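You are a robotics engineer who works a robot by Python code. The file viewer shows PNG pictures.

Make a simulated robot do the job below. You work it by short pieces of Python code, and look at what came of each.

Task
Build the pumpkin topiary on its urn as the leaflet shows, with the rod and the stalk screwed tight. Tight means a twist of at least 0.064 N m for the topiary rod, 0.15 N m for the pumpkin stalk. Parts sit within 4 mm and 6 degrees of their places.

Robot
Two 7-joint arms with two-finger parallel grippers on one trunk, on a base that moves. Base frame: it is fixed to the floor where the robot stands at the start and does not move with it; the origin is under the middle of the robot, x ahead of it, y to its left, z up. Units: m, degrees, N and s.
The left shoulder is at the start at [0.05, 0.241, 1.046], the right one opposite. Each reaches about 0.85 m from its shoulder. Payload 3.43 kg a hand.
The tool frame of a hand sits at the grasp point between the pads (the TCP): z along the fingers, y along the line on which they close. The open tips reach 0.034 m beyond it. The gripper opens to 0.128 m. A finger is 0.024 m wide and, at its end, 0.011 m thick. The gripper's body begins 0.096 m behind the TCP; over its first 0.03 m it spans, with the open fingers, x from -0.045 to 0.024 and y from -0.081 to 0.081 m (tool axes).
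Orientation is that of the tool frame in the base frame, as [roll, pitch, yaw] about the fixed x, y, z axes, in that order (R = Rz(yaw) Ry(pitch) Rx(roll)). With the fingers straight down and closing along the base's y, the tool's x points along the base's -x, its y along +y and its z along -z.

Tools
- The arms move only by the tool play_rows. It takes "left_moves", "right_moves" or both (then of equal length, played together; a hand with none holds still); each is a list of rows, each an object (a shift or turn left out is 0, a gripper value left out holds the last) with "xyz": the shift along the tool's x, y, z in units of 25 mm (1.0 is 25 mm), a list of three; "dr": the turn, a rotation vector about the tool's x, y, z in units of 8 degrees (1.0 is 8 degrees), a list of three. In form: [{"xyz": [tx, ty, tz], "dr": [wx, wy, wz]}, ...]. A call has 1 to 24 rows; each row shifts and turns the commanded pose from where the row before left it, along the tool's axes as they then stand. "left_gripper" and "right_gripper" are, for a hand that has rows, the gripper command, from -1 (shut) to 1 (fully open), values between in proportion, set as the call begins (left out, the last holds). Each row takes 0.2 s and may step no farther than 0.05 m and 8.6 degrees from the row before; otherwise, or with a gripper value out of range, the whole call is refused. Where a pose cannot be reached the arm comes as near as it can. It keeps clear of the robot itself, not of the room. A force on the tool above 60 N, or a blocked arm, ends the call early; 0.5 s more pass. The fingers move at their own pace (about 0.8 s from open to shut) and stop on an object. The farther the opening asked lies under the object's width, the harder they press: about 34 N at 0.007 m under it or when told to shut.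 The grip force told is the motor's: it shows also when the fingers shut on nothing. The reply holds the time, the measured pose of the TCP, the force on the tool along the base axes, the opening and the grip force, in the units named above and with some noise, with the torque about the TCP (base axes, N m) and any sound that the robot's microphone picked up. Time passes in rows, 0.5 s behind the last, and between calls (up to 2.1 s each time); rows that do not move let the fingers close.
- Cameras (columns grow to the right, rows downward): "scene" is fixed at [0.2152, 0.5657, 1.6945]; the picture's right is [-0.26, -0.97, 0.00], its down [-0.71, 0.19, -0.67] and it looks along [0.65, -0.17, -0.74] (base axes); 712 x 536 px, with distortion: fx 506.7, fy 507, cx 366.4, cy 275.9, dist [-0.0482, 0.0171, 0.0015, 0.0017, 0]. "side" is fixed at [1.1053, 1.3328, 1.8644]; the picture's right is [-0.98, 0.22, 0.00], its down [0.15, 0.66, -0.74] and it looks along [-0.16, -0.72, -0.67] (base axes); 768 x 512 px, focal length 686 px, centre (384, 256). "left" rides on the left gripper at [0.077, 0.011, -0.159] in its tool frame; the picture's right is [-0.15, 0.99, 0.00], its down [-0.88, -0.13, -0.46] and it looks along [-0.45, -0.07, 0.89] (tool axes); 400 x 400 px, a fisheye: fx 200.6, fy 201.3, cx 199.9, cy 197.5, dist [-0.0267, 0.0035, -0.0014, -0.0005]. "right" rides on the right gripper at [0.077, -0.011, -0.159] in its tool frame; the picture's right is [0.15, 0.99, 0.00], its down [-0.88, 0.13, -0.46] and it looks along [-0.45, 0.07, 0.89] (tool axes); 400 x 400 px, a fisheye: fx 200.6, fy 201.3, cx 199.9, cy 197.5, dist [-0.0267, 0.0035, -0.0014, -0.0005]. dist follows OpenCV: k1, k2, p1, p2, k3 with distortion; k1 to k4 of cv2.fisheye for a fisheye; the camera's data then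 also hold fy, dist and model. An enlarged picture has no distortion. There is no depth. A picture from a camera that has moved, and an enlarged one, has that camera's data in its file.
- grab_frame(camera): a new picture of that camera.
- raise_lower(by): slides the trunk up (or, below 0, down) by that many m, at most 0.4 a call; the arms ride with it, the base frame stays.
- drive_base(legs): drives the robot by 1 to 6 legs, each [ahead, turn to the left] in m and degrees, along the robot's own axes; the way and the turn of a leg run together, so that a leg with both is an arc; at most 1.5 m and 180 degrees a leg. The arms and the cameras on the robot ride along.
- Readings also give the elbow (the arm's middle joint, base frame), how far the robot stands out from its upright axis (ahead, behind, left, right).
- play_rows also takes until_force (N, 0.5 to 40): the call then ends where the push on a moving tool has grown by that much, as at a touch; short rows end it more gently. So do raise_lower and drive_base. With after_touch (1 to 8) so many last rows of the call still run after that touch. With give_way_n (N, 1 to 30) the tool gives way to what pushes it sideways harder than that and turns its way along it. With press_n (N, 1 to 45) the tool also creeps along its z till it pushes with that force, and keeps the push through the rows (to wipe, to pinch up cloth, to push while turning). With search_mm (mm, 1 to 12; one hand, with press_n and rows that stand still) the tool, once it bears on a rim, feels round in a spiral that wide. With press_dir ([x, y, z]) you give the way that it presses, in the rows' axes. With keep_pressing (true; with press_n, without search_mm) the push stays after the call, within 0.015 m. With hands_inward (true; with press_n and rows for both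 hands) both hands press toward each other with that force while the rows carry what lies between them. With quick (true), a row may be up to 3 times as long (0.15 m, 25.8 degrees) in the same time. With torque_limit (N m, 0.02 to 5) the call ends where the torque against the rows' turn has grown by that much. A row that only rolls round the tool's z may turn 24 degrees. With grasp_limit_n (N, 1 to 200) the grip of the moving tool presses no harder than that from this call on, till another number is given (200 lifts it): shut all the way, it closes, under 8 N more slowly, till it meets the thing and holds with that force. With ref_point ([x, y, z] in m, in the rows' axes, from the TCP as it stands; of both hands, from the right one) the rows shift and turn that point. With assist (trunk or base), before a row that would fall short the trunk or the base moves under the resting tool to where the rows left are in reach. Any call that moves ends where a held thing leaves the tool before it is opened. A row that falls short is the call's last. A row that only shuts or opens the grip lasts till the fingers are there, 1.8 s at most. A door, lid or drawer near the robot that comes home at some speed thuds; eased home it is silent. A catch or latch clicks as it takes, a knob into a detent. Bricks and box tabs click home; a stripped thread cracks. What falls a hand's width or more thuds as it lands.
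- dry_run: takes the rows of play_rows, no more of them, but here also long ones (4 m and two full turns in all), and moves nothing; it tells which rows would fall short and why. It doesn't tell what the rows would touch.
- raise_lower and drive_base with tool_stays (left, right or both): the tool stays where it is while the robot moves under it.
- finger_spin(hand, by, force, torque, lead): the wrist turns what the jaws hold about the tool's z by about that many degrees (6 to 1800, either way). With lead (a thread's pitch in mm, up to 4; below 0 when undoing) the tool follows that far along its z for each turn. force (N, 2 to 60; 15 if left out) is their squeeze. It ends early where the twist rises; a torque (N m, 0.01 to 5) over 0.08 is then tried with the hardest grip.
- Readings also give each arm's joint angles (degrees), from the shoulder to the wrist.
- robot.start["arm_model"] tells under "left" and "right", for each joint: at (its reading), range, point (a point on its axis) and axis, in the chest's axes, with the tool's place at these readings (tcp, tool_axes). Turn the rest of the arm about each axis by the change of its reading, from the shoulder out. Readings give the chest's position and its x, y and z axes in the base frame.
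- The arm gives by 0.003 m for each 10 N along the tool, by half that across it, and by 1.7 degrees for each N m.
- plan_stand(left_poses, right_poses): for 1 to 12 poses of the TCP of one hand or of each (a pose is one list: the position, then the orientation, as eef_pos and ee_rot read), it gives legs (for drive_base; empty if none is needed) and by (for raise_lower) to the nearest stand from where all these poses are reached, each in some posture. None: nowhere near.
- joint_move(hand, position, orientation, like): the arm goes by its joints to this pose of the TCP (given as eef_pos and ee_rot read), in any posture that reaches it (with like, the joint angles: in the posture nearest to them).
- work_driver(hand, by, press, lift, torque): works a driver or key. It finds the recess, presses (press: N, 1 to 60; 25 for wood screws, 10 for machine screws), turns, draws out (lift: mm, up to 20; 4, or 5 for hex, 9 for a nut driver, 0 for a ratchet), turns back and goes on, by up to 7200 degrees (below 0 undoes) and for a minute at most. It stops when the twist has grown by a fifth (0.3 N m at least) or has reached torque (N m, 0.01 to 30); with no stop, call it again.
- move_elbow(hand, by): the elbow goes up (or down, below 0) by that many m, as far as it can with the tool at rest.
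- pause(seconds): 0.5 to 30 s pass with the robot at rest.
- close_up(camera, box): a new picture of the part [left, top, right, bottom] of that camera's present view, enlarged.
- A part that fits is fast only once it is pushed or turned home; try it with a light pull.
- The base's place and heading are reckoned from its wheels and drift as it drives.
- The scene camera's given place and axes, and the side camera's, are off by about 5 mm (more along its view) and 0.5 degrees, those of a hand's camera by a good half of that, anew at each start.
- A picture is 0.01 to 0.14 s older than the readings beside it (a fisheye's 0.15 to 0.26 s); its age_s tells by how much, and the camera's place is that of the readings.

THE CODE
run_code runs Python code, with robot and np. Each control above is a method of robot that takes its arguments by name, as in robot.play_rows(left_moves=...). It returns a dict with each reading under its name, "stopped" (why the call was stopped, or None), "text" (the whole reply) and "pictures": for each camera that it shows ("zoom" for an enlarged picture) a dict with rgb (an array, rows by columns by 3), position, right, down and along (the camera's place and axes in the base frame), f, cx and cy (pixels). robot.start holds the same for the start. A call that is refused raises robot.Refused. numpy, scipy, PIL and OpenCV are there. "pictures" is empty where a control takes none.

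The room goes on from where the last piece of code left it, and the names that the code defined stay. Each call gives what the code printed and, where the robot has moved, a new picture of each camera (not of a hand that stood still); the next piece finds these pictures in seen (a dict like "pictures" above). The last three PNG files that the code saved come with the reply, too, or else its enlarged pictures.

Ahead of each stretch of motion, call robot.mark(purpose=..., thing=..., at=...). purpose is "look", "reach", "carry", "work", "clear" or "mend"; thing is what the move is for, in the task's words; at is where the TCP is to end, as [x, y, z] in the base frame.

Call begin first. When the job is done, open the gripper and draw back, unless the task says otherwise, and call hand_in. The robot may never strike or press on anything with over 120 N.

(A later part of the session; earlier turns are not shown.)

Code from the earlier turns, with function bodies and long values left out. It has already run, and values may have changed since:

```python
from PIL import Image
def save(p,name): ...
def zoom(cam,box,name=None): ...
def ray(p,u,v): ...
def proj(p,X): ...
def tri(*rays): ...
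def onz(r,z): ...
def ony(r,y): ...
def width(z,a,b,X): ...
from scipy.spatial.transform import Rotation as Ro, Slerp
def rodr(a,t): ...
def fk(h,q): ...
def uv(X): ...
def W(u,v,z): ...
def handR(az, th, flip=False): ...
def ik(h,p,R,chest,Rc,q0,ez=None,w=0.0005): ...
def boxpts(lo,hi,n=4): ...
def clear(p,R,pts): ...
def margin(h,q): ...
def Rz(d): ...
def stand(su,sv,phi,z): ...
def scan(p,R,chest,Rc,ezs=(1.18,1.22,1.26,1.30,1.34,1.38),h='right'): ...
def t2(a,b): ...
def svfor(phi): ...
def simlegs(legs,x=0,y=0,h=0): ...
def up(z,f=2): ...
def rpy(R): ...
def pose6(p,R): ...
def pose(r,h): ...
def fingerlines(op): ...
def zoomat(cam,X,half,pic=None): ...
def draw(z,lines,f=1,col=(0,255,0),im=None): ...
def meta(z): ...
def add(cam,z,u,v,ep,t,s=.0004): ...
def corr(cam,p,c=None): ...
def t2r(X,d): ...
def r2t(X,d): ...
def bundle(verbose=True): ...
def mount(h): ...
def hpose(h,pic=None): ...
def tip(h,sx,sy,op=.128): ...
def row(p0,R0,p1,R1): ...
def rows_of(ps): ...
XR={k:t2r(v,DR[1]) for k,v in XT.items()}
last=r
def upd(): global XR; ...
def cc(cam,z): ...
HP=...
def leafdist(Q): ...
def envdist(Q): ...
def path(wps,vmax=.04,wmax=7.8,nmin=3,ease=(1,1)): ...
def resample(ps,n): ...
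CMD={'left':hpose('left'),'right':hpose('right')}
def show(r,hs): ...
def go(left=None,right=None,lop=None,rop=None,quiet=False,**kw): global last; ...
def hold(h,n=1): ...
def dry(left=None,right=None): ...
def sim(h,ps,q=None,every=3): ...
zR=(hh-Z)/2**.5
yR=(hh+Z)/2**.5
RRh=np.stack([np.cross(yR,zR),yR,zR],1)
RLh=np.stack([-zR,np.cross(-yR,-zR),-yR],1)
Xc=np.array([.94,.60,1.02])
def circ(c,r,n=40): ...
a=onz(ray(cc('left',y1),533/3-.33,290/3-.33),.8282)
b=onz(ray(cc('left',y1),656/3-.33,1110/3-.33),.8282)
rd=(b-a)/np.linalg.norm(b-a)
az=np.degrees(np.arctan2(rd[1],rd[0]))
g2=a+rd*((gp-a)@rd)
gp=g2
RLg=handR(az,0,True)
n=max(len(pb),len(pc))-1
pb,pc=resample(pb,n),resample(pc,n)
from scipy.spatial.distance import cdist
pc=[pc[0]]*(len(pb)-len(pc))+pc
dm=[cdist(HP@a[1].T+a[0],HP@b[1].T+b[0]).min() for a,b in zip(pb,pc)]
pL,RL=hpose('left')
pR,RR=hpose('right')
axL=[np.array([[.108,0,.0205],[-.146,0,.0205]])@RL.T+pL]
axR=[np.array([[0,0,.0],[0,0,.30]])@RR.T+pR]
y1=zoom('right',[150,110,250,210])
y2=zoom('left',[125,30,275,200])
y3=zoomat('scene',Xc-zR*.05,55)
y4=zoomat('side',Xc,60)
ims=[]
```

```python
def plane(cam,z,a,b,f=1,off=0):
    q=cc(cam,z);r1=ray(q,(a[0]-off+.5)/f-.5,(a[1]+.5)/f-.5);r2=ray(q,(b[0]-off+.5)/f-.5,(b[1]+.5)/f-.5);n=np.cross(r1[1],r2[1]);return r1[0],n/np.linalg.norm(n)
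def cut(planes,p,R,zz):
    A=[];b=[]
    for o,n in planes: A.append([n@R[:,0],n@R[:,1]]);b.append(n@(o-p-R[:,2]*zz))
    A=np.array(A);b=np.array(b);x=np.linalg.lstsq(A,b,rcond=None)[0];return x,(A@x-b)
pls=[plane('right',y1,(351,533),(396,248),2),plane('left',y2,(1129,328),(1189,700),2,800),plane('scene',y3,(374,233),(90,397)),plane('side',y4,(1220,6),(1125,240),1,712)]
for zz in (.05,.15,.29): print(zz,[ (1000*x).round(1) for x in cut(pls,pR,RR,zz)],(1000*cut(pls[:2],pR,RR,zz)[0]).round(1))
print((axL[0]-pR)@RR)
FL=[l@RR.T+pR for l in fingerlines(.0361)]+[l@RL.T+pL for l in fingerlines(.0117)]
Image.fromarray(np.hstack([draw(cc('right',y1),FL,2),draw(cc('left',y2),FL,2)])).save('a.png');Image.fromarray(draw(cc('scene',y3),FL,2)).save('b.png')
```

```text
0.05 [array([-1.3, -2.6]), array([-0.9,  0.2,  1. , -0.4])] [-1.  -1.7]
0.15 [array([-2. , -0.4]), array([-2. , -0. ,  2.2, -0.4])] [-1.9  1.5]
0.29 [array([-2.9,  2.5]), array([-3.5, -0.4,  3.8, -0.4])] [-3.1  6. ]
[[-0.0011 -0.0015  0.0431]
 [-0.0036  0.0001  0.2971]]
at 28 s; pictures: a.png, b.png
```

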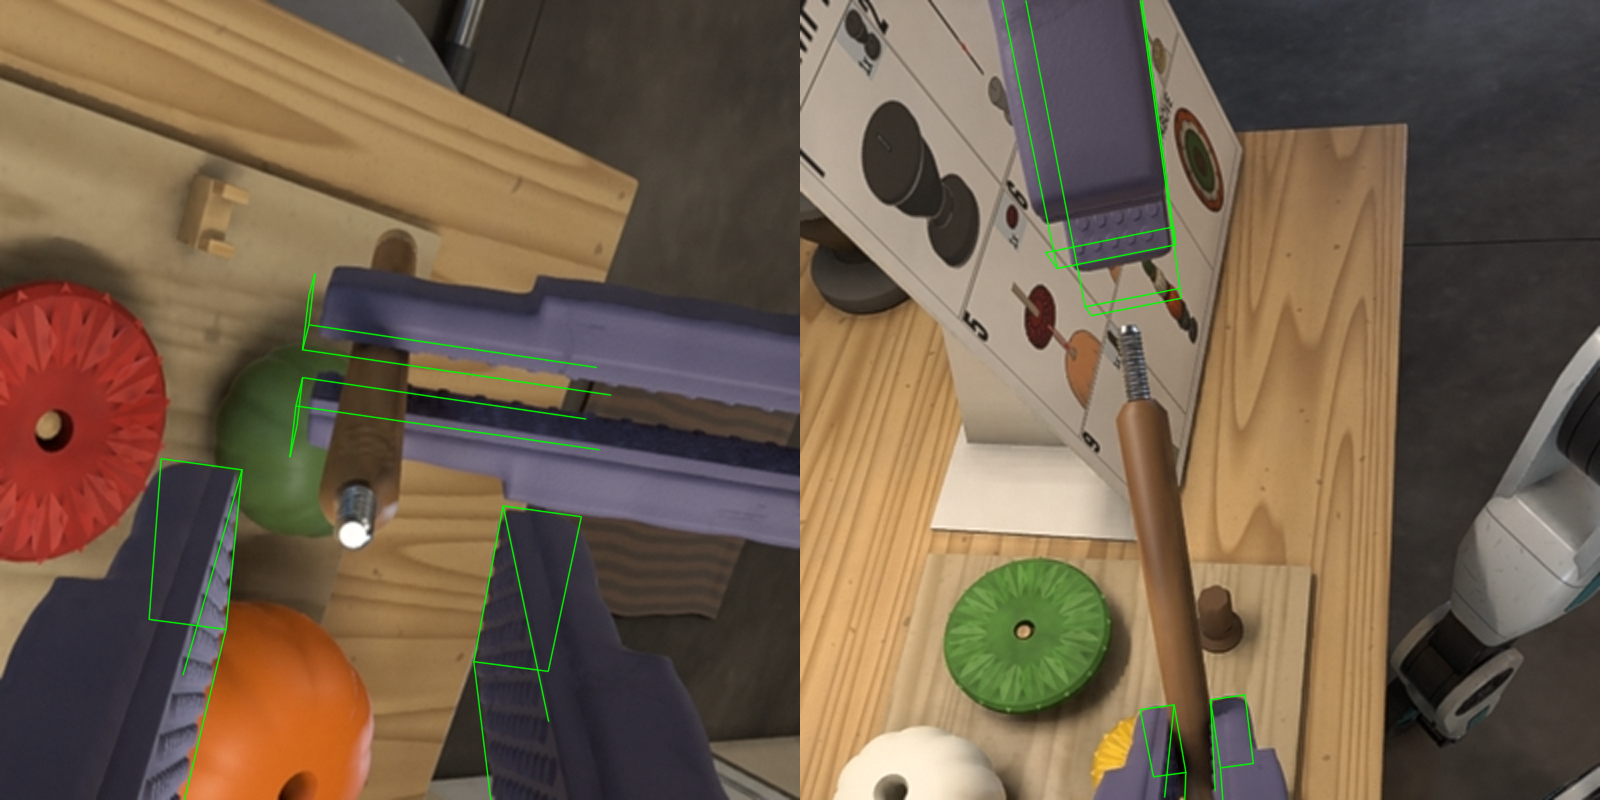

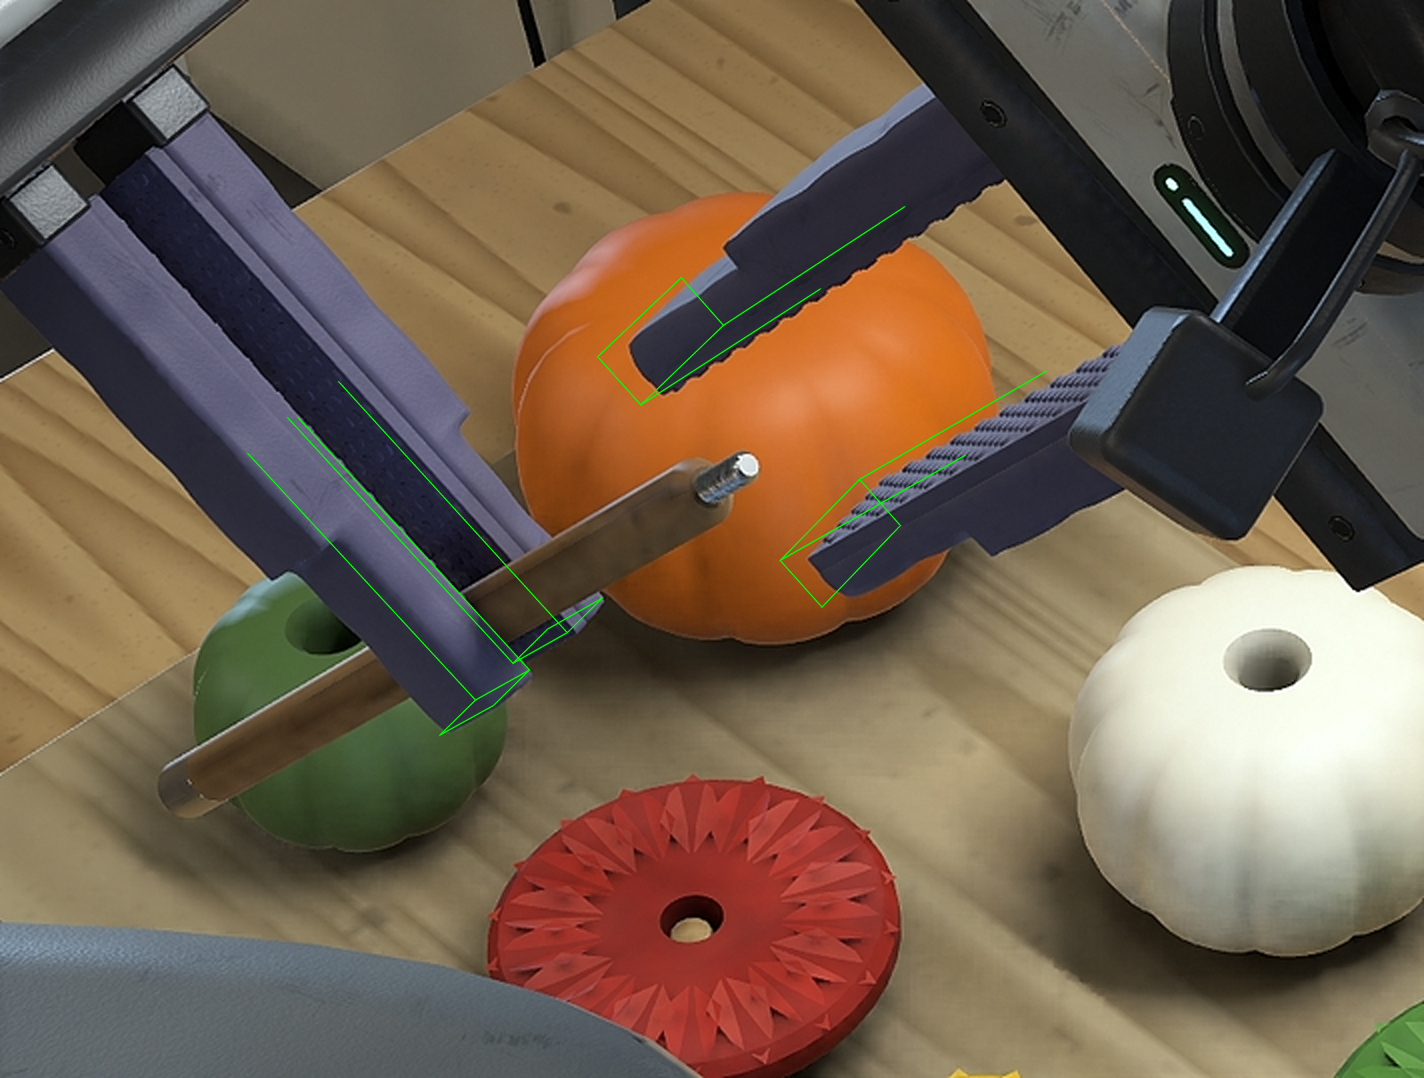

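```python
old=(pL,pR);pL,RL=hpose('left');pR,RR=hpose('right');print(pL-old[0],pR-old[1],pL-CMD['left'][0],pR-CMD['right'][0])
y1=zoom('right',[150,110,250,210]);y2=zoom('left',[125,30,275,200]);y3=zoomat('scene',Xc-zR*.05,55);y4=zoomat('side',Xc-zR*.08,50)
FL=[l@RR.T+pR for l in fingerlines(.0361)]+[l@RL.T+pL for l in fingerlines(.0117)]+[circ(XR[k],.007) for k in('red','greenW','white','yellow')]
Image.fromarray(np.hstack([draw(cc('right',y1),FL,2),draw(cc('left',y2),FL,2)])).save('a.png');Image.fromarray(draw(cc('scene',y3),FL,2)).save('b.png');Image.fromarray(draw(cc('side',y4),FL,2)).save('c.png')
```

```text
[0. 0. 0.] [0. 0. 0.] [-0.0017  0.0007 -0.0001] [-0.0002  0.0038 -0.0011]
at 28 s; pictures: a.png, b.png, c.png
```

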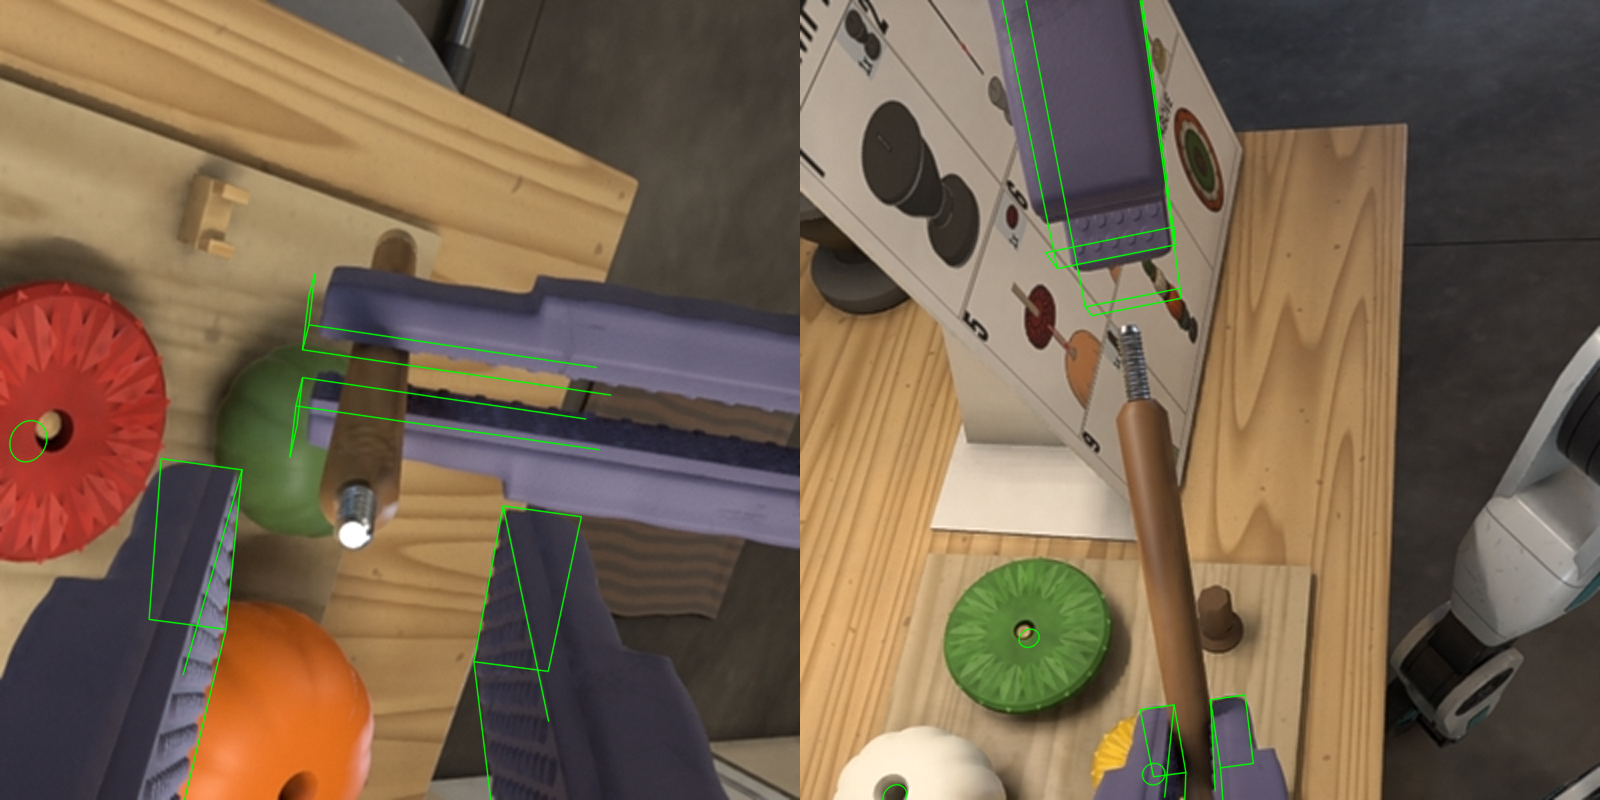

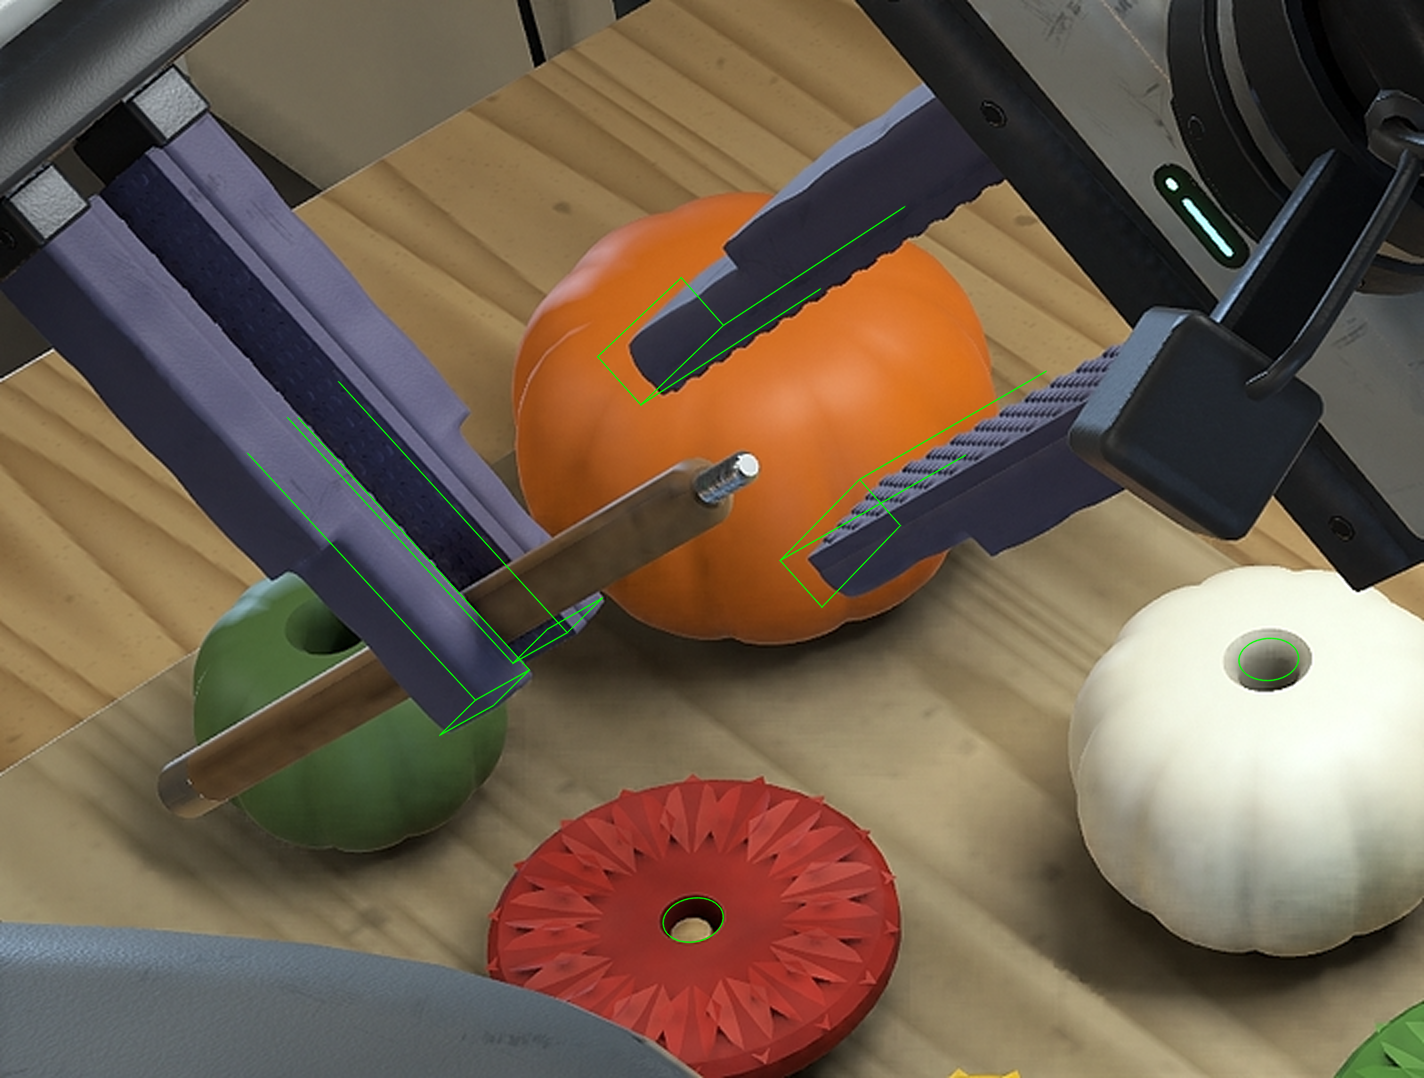

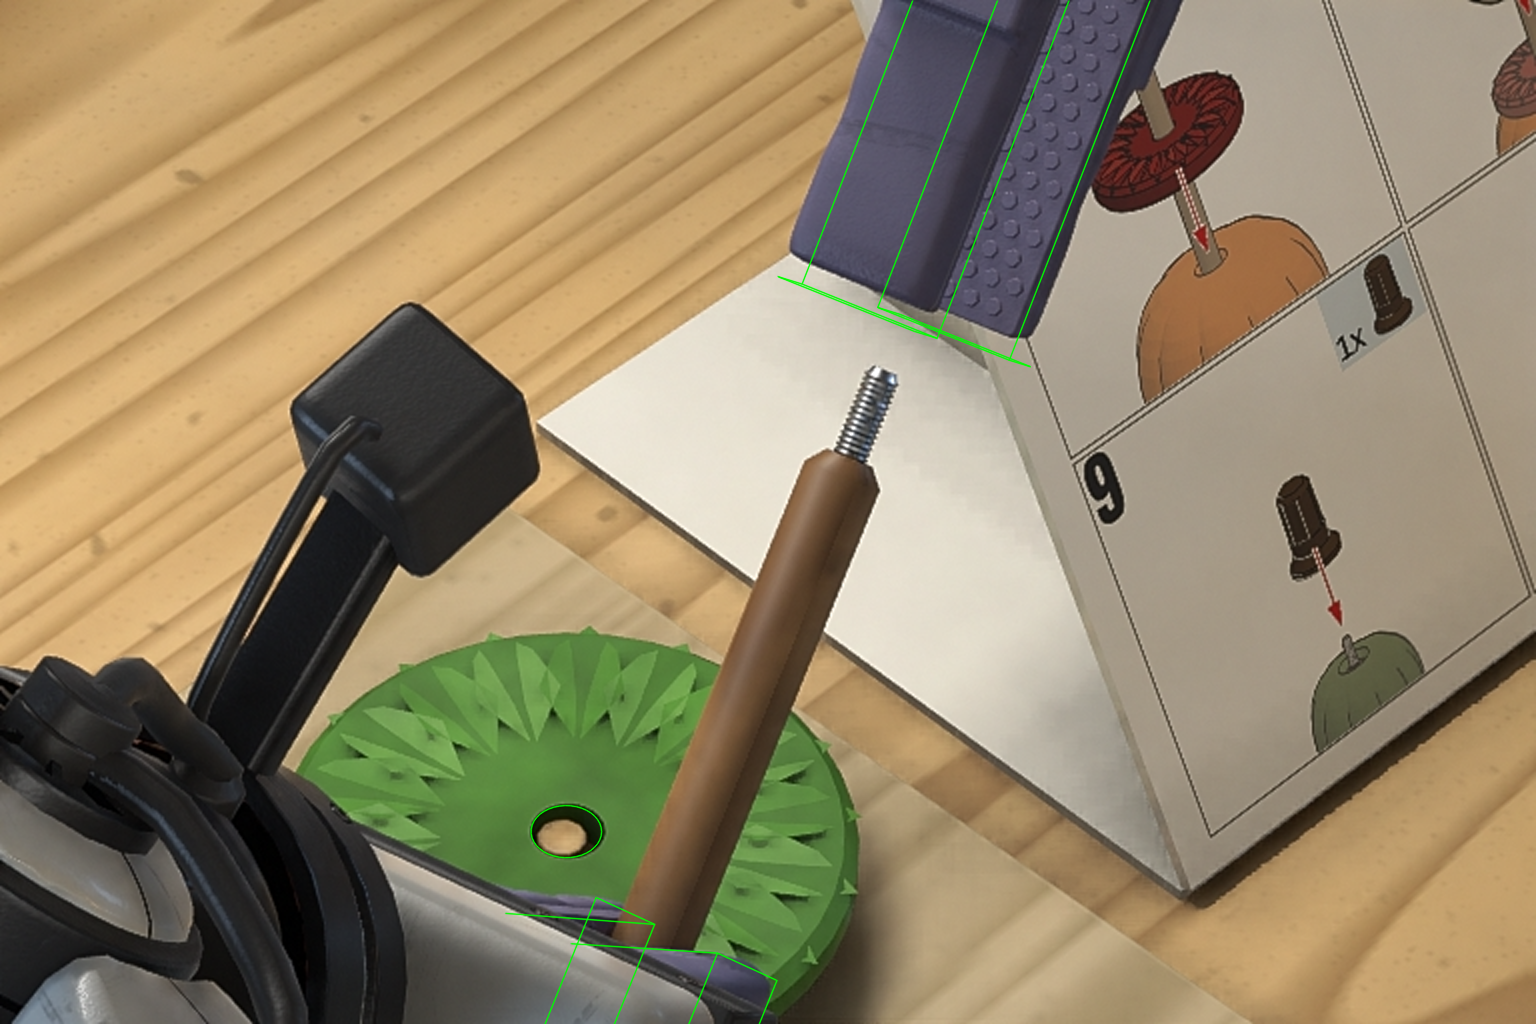

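```python
def rest(hs=('right',),s=.5):
    global last
    last=robot.pause(seconds=s);show(last,hs)
rest(('left','right'))
pL,RL=hpose('left');pR,RR=hpose('right')
y1=zoom('right',[150,110,250,210]);y2=zoom('left',[125,30,275,200]);y3=zoomat('scene',Xc-zR*.05,55);y4=zoomat('side',Xc-zR*.08,50)
FL=[l@RR.T+pR for l in fingerlines(.0361)]+[l@RL.T+pL for l in fingerlines(.0117)]+[circ(XR[k],.007) for k in('red','greenW','white','yellow')]
Image.fromarray(np.hstack([draw(cc('right',y1),FL,2),draw(cc('left',y2),FL,2)])).save('a.png');Image.fromarray(draw(cc('scene',y3),FL,2)).save('b.png');Image.fromarray(draw(cc('side',y4),FL,2)).save('c.png')
```

```text
left pos [0.9484 0.6113 1.0347] err mm [-2.1  0.8 -0.2] deg [ 0.12 -0.34 -0.13] F [0.1, 0.4, -0.3] T [-0.01, -0.01, 0.01] op 0.0117 33.7 q [83.7, 25.0, -82.0, 73.0, -54.5, 78.9, -73.7] elbow [ 0.881 -0.232  1.187]
right pos [0.8624 0.5268 1.1278] err mm [-0.6  3.8 -1.1] deg [-0.01  0.25  0.38] F [0.2, -0.1, 0.8] T [-0.02, -0.01, -0.03] op 0.0361 0.0 q [86.6, 63.3, -68.5, 127.9, -82.4, 60.7, -86.1] elbow [0.132 0.217 1.215]
['clock: 28.1', 'chest position: [0.4935, 0.7506, 1.2161]']
at 28 s; pictures: scene, side, a.png, b.png, c.png
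```

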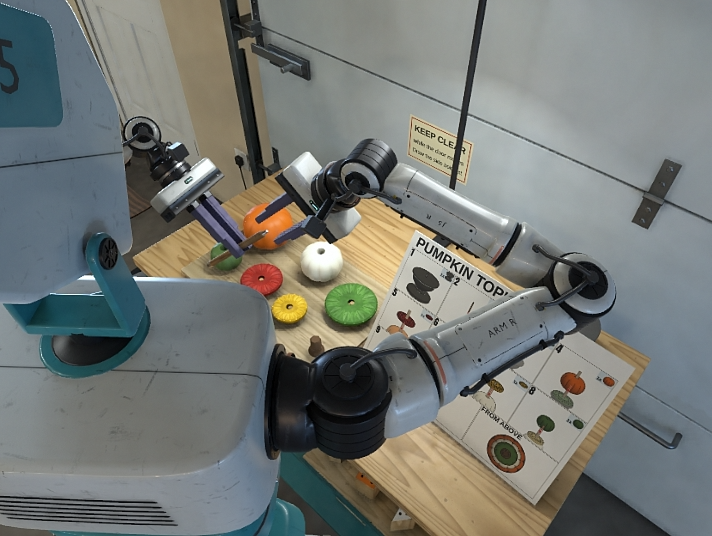

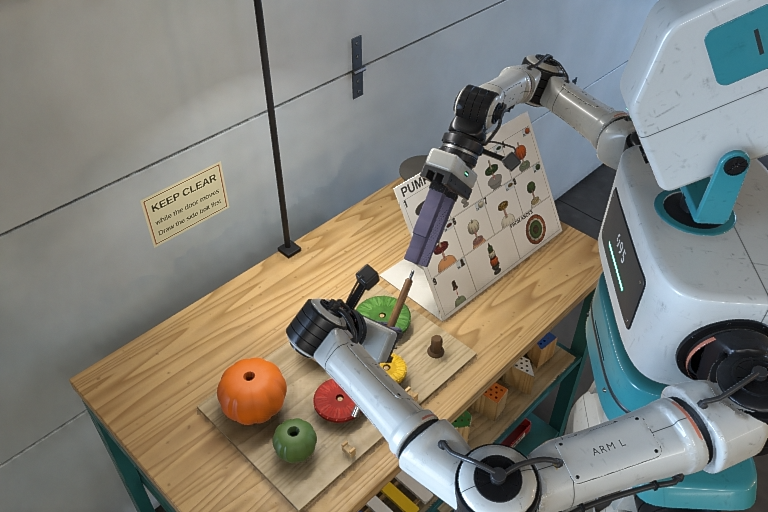

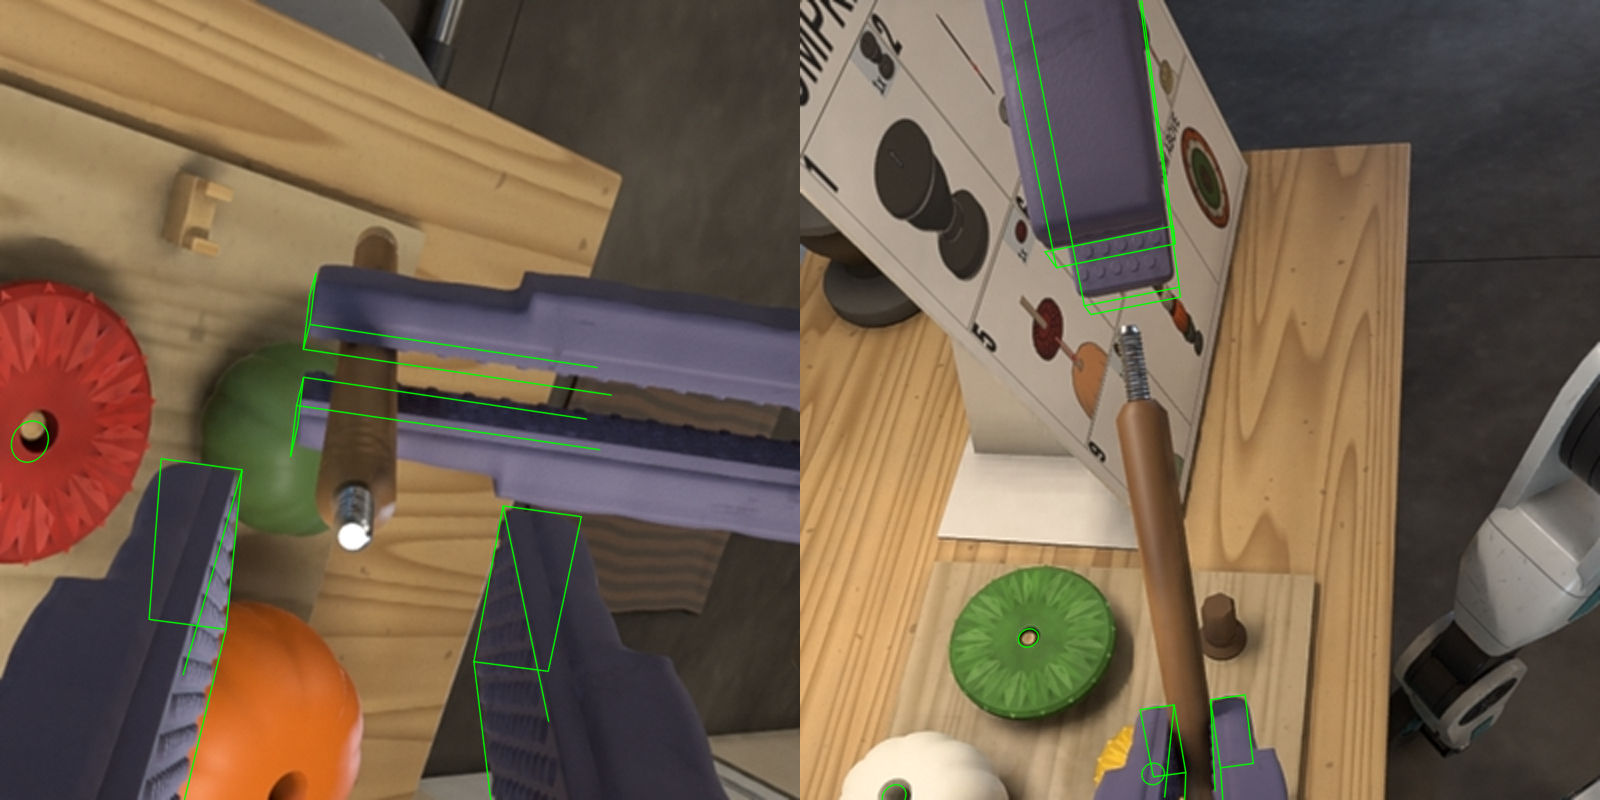

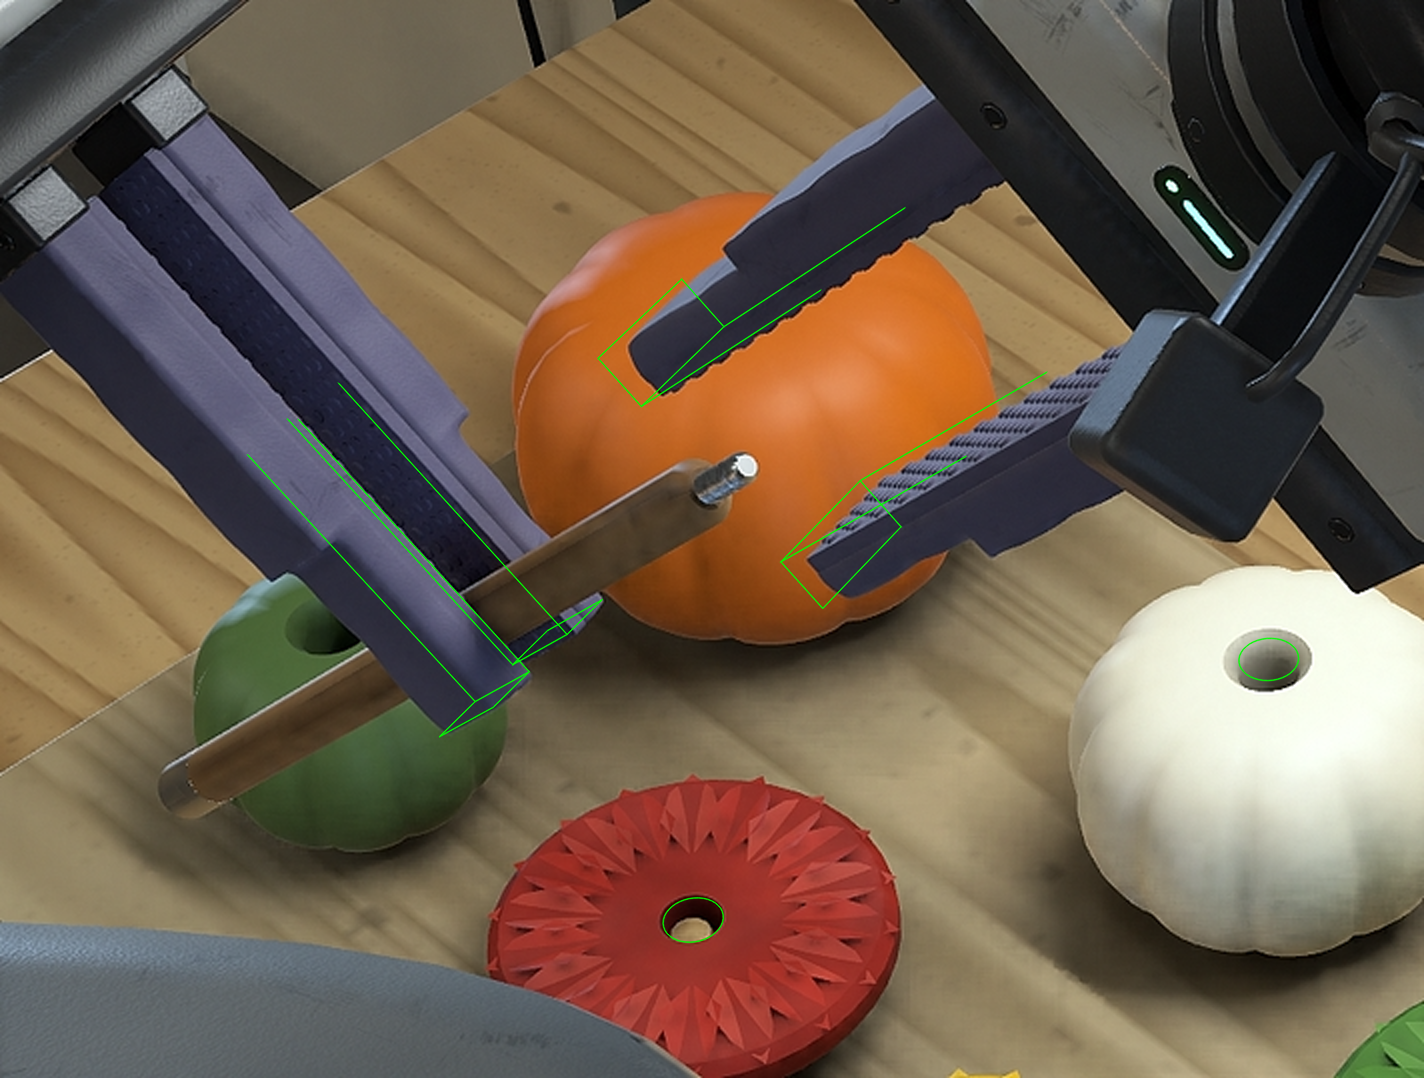

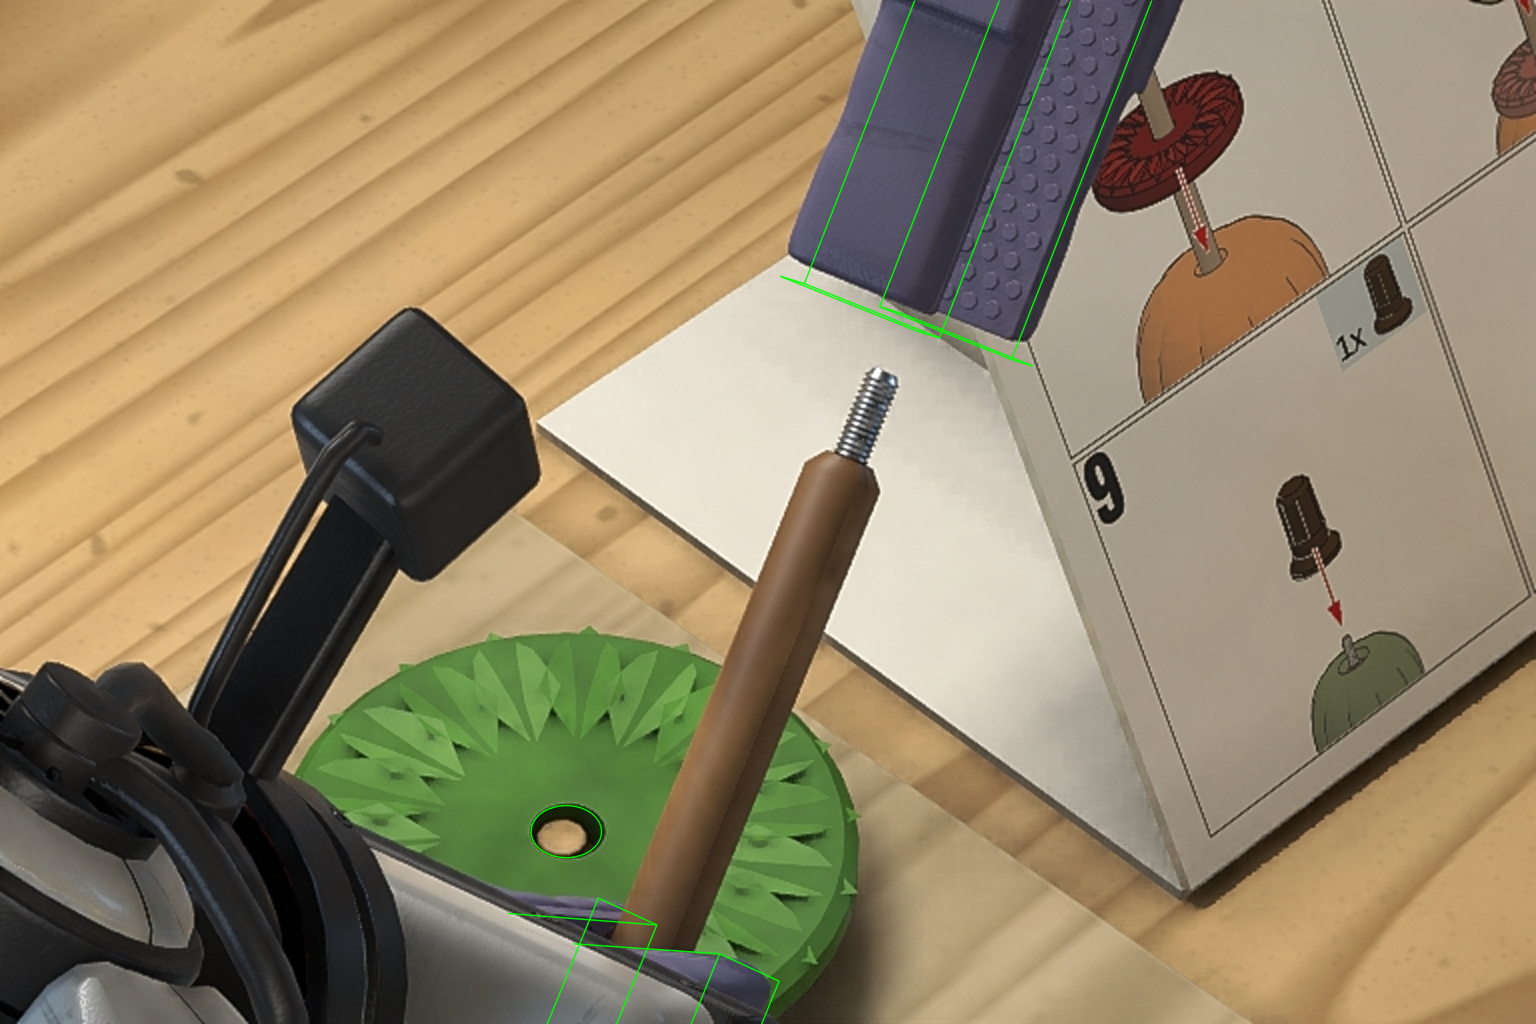

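```python
pls=[plane('right',y1,(351,536),(376,245),2),plane('left',y2,(1129,328),(1189,700),2,800),plane('side',y4,(881,375),(660,930),2)]
a=cut(pls,pR,RR,.05);b=cut(pls,pR,RR,.29);print(a,b)
A=pR+RR@np.r_[a[0],.05];B=pR+RR@np.r_[b[0],.29];d=(B-A)/np.linalg.norm(B-A)
def alignz(R,d): return Ro.from_rotvec(np.cross(R[:,2],d)).as_matrix()@R
Rt=alignz(RR,d);pt=A+d*.024
CMD['right']=(pR,RR)
robot.mark(purpose='reach',thing='topiary rod',at=pt.tolist())
go(right=path([CMD['right'],(pt,Rt)],vmax=.025))
go(right=hold('right',1),rop=0)
show(last,['left'])
```

```text
(array([-0.0013, -0.0015]), array([ 0.0001,  0.0003, -0.0004])) (array([-0.0032,  0.0002]), array([-0.0001, -0.0003,  0.0003]))
right pos [0.9018 0.5586 1.0746] err mm [ 2.5 -3.6  0.3] deg [ 0.1  -0.06 -0.12] F [-0.3, -0.4, 0.9] T [-0.01, 0.02, -0.01] op 0.0361 0.1 q [83.3, 54.7, -76.5, 124.3, -95.3, 53.9, -80.8] elbow [0.177 0.231 1.194]
['clock: 29.6', "right joints allow a turn about the tool's z of: [250.0, -90.0]", 'chest position: [0.4921, 0.7511, 1.2136]']
right pos [0.9006 0.5592 1.0751] err mm [ 1.2 -3.1  0.7] deg [-0.02 -0.63 -0.09] F [-0.6, 0.5, -0.1] T [0.05, -0.03, 0.03] op 0.0123 33.5 q [83.2, 54.9, -76.5, 124.8, -96.0, 53.6, -80.6] elbow [0.177 0.233 1.195]
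['clock: 30.4', "right joints allow a turn about the tool's z of: [250.0, -90.0]", 'chest position: [0.492, 0.7511, 1.2136]']
left pos [0.95   0.6105 1.0341] err mm [-0.5  0.  -0.8] deg [ 0.04 -0.29 -0.07] F [-1.1, 0.0, -2.0] T [0.01, 0.0, 0.0] op 0.0117 33.6 q [83.9, 24.9, -81.9, 73.0, -54.4, 79.1, -73.5] elbow [ 0.877 -0.235  1.185]
['clock: 30.4', "right joints allow a turn about the tool's z of: [250.0, -90.0]", 'chest position: [0.492, 0.7511, 1.2136]']
at 30 s; pictures: scene, right, side
```

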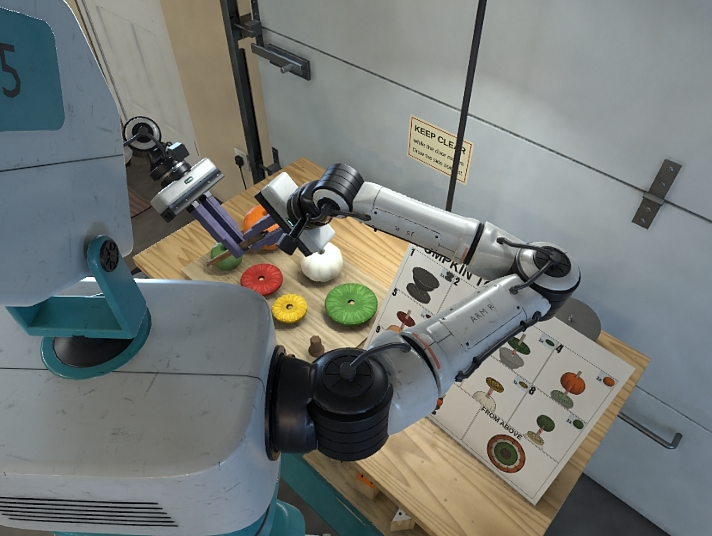

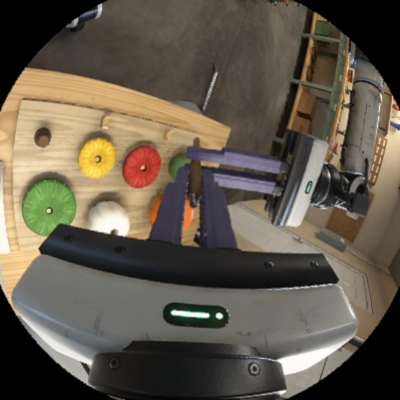

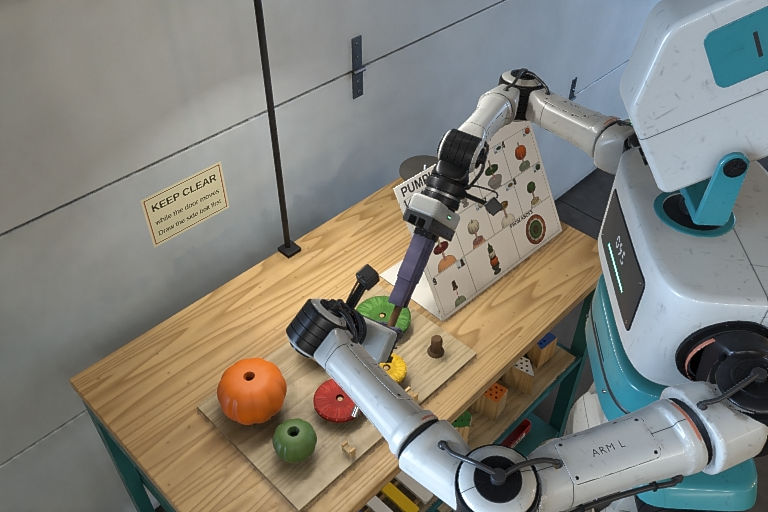

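```python
pL,RL=hpose('left');pR,RR=hpose('right')
y1=zoom('right',[150,120,250,220]);y2=zoom('left',[125,40,275,200]);y3=zoomat('scene',Xc-zR*.02,50);y4=zoomat('side',Xc,85)
FL=[l@RR.T+pR for l in fingerlines(.0123)]+[np.array([[0,0,-.03],[0,0,.225]])@RR.T+pR]+[circ(XR[k],.007) for k in('red','greenW','white','yellow')]
Image.fromarray(np.hstack([draw(cc('right',y1),FL,2),draw(cc('left',y2),FL,2)])).save('a.png');Image.fromarray(draw(cc('scene',y3),FL,2)).save('b.png');Image.fromarray(draw(cc('side',y4),FL,2)).save('c.png')
```

```text
at 30 s; pictures: a.png, b.png, c.png
```

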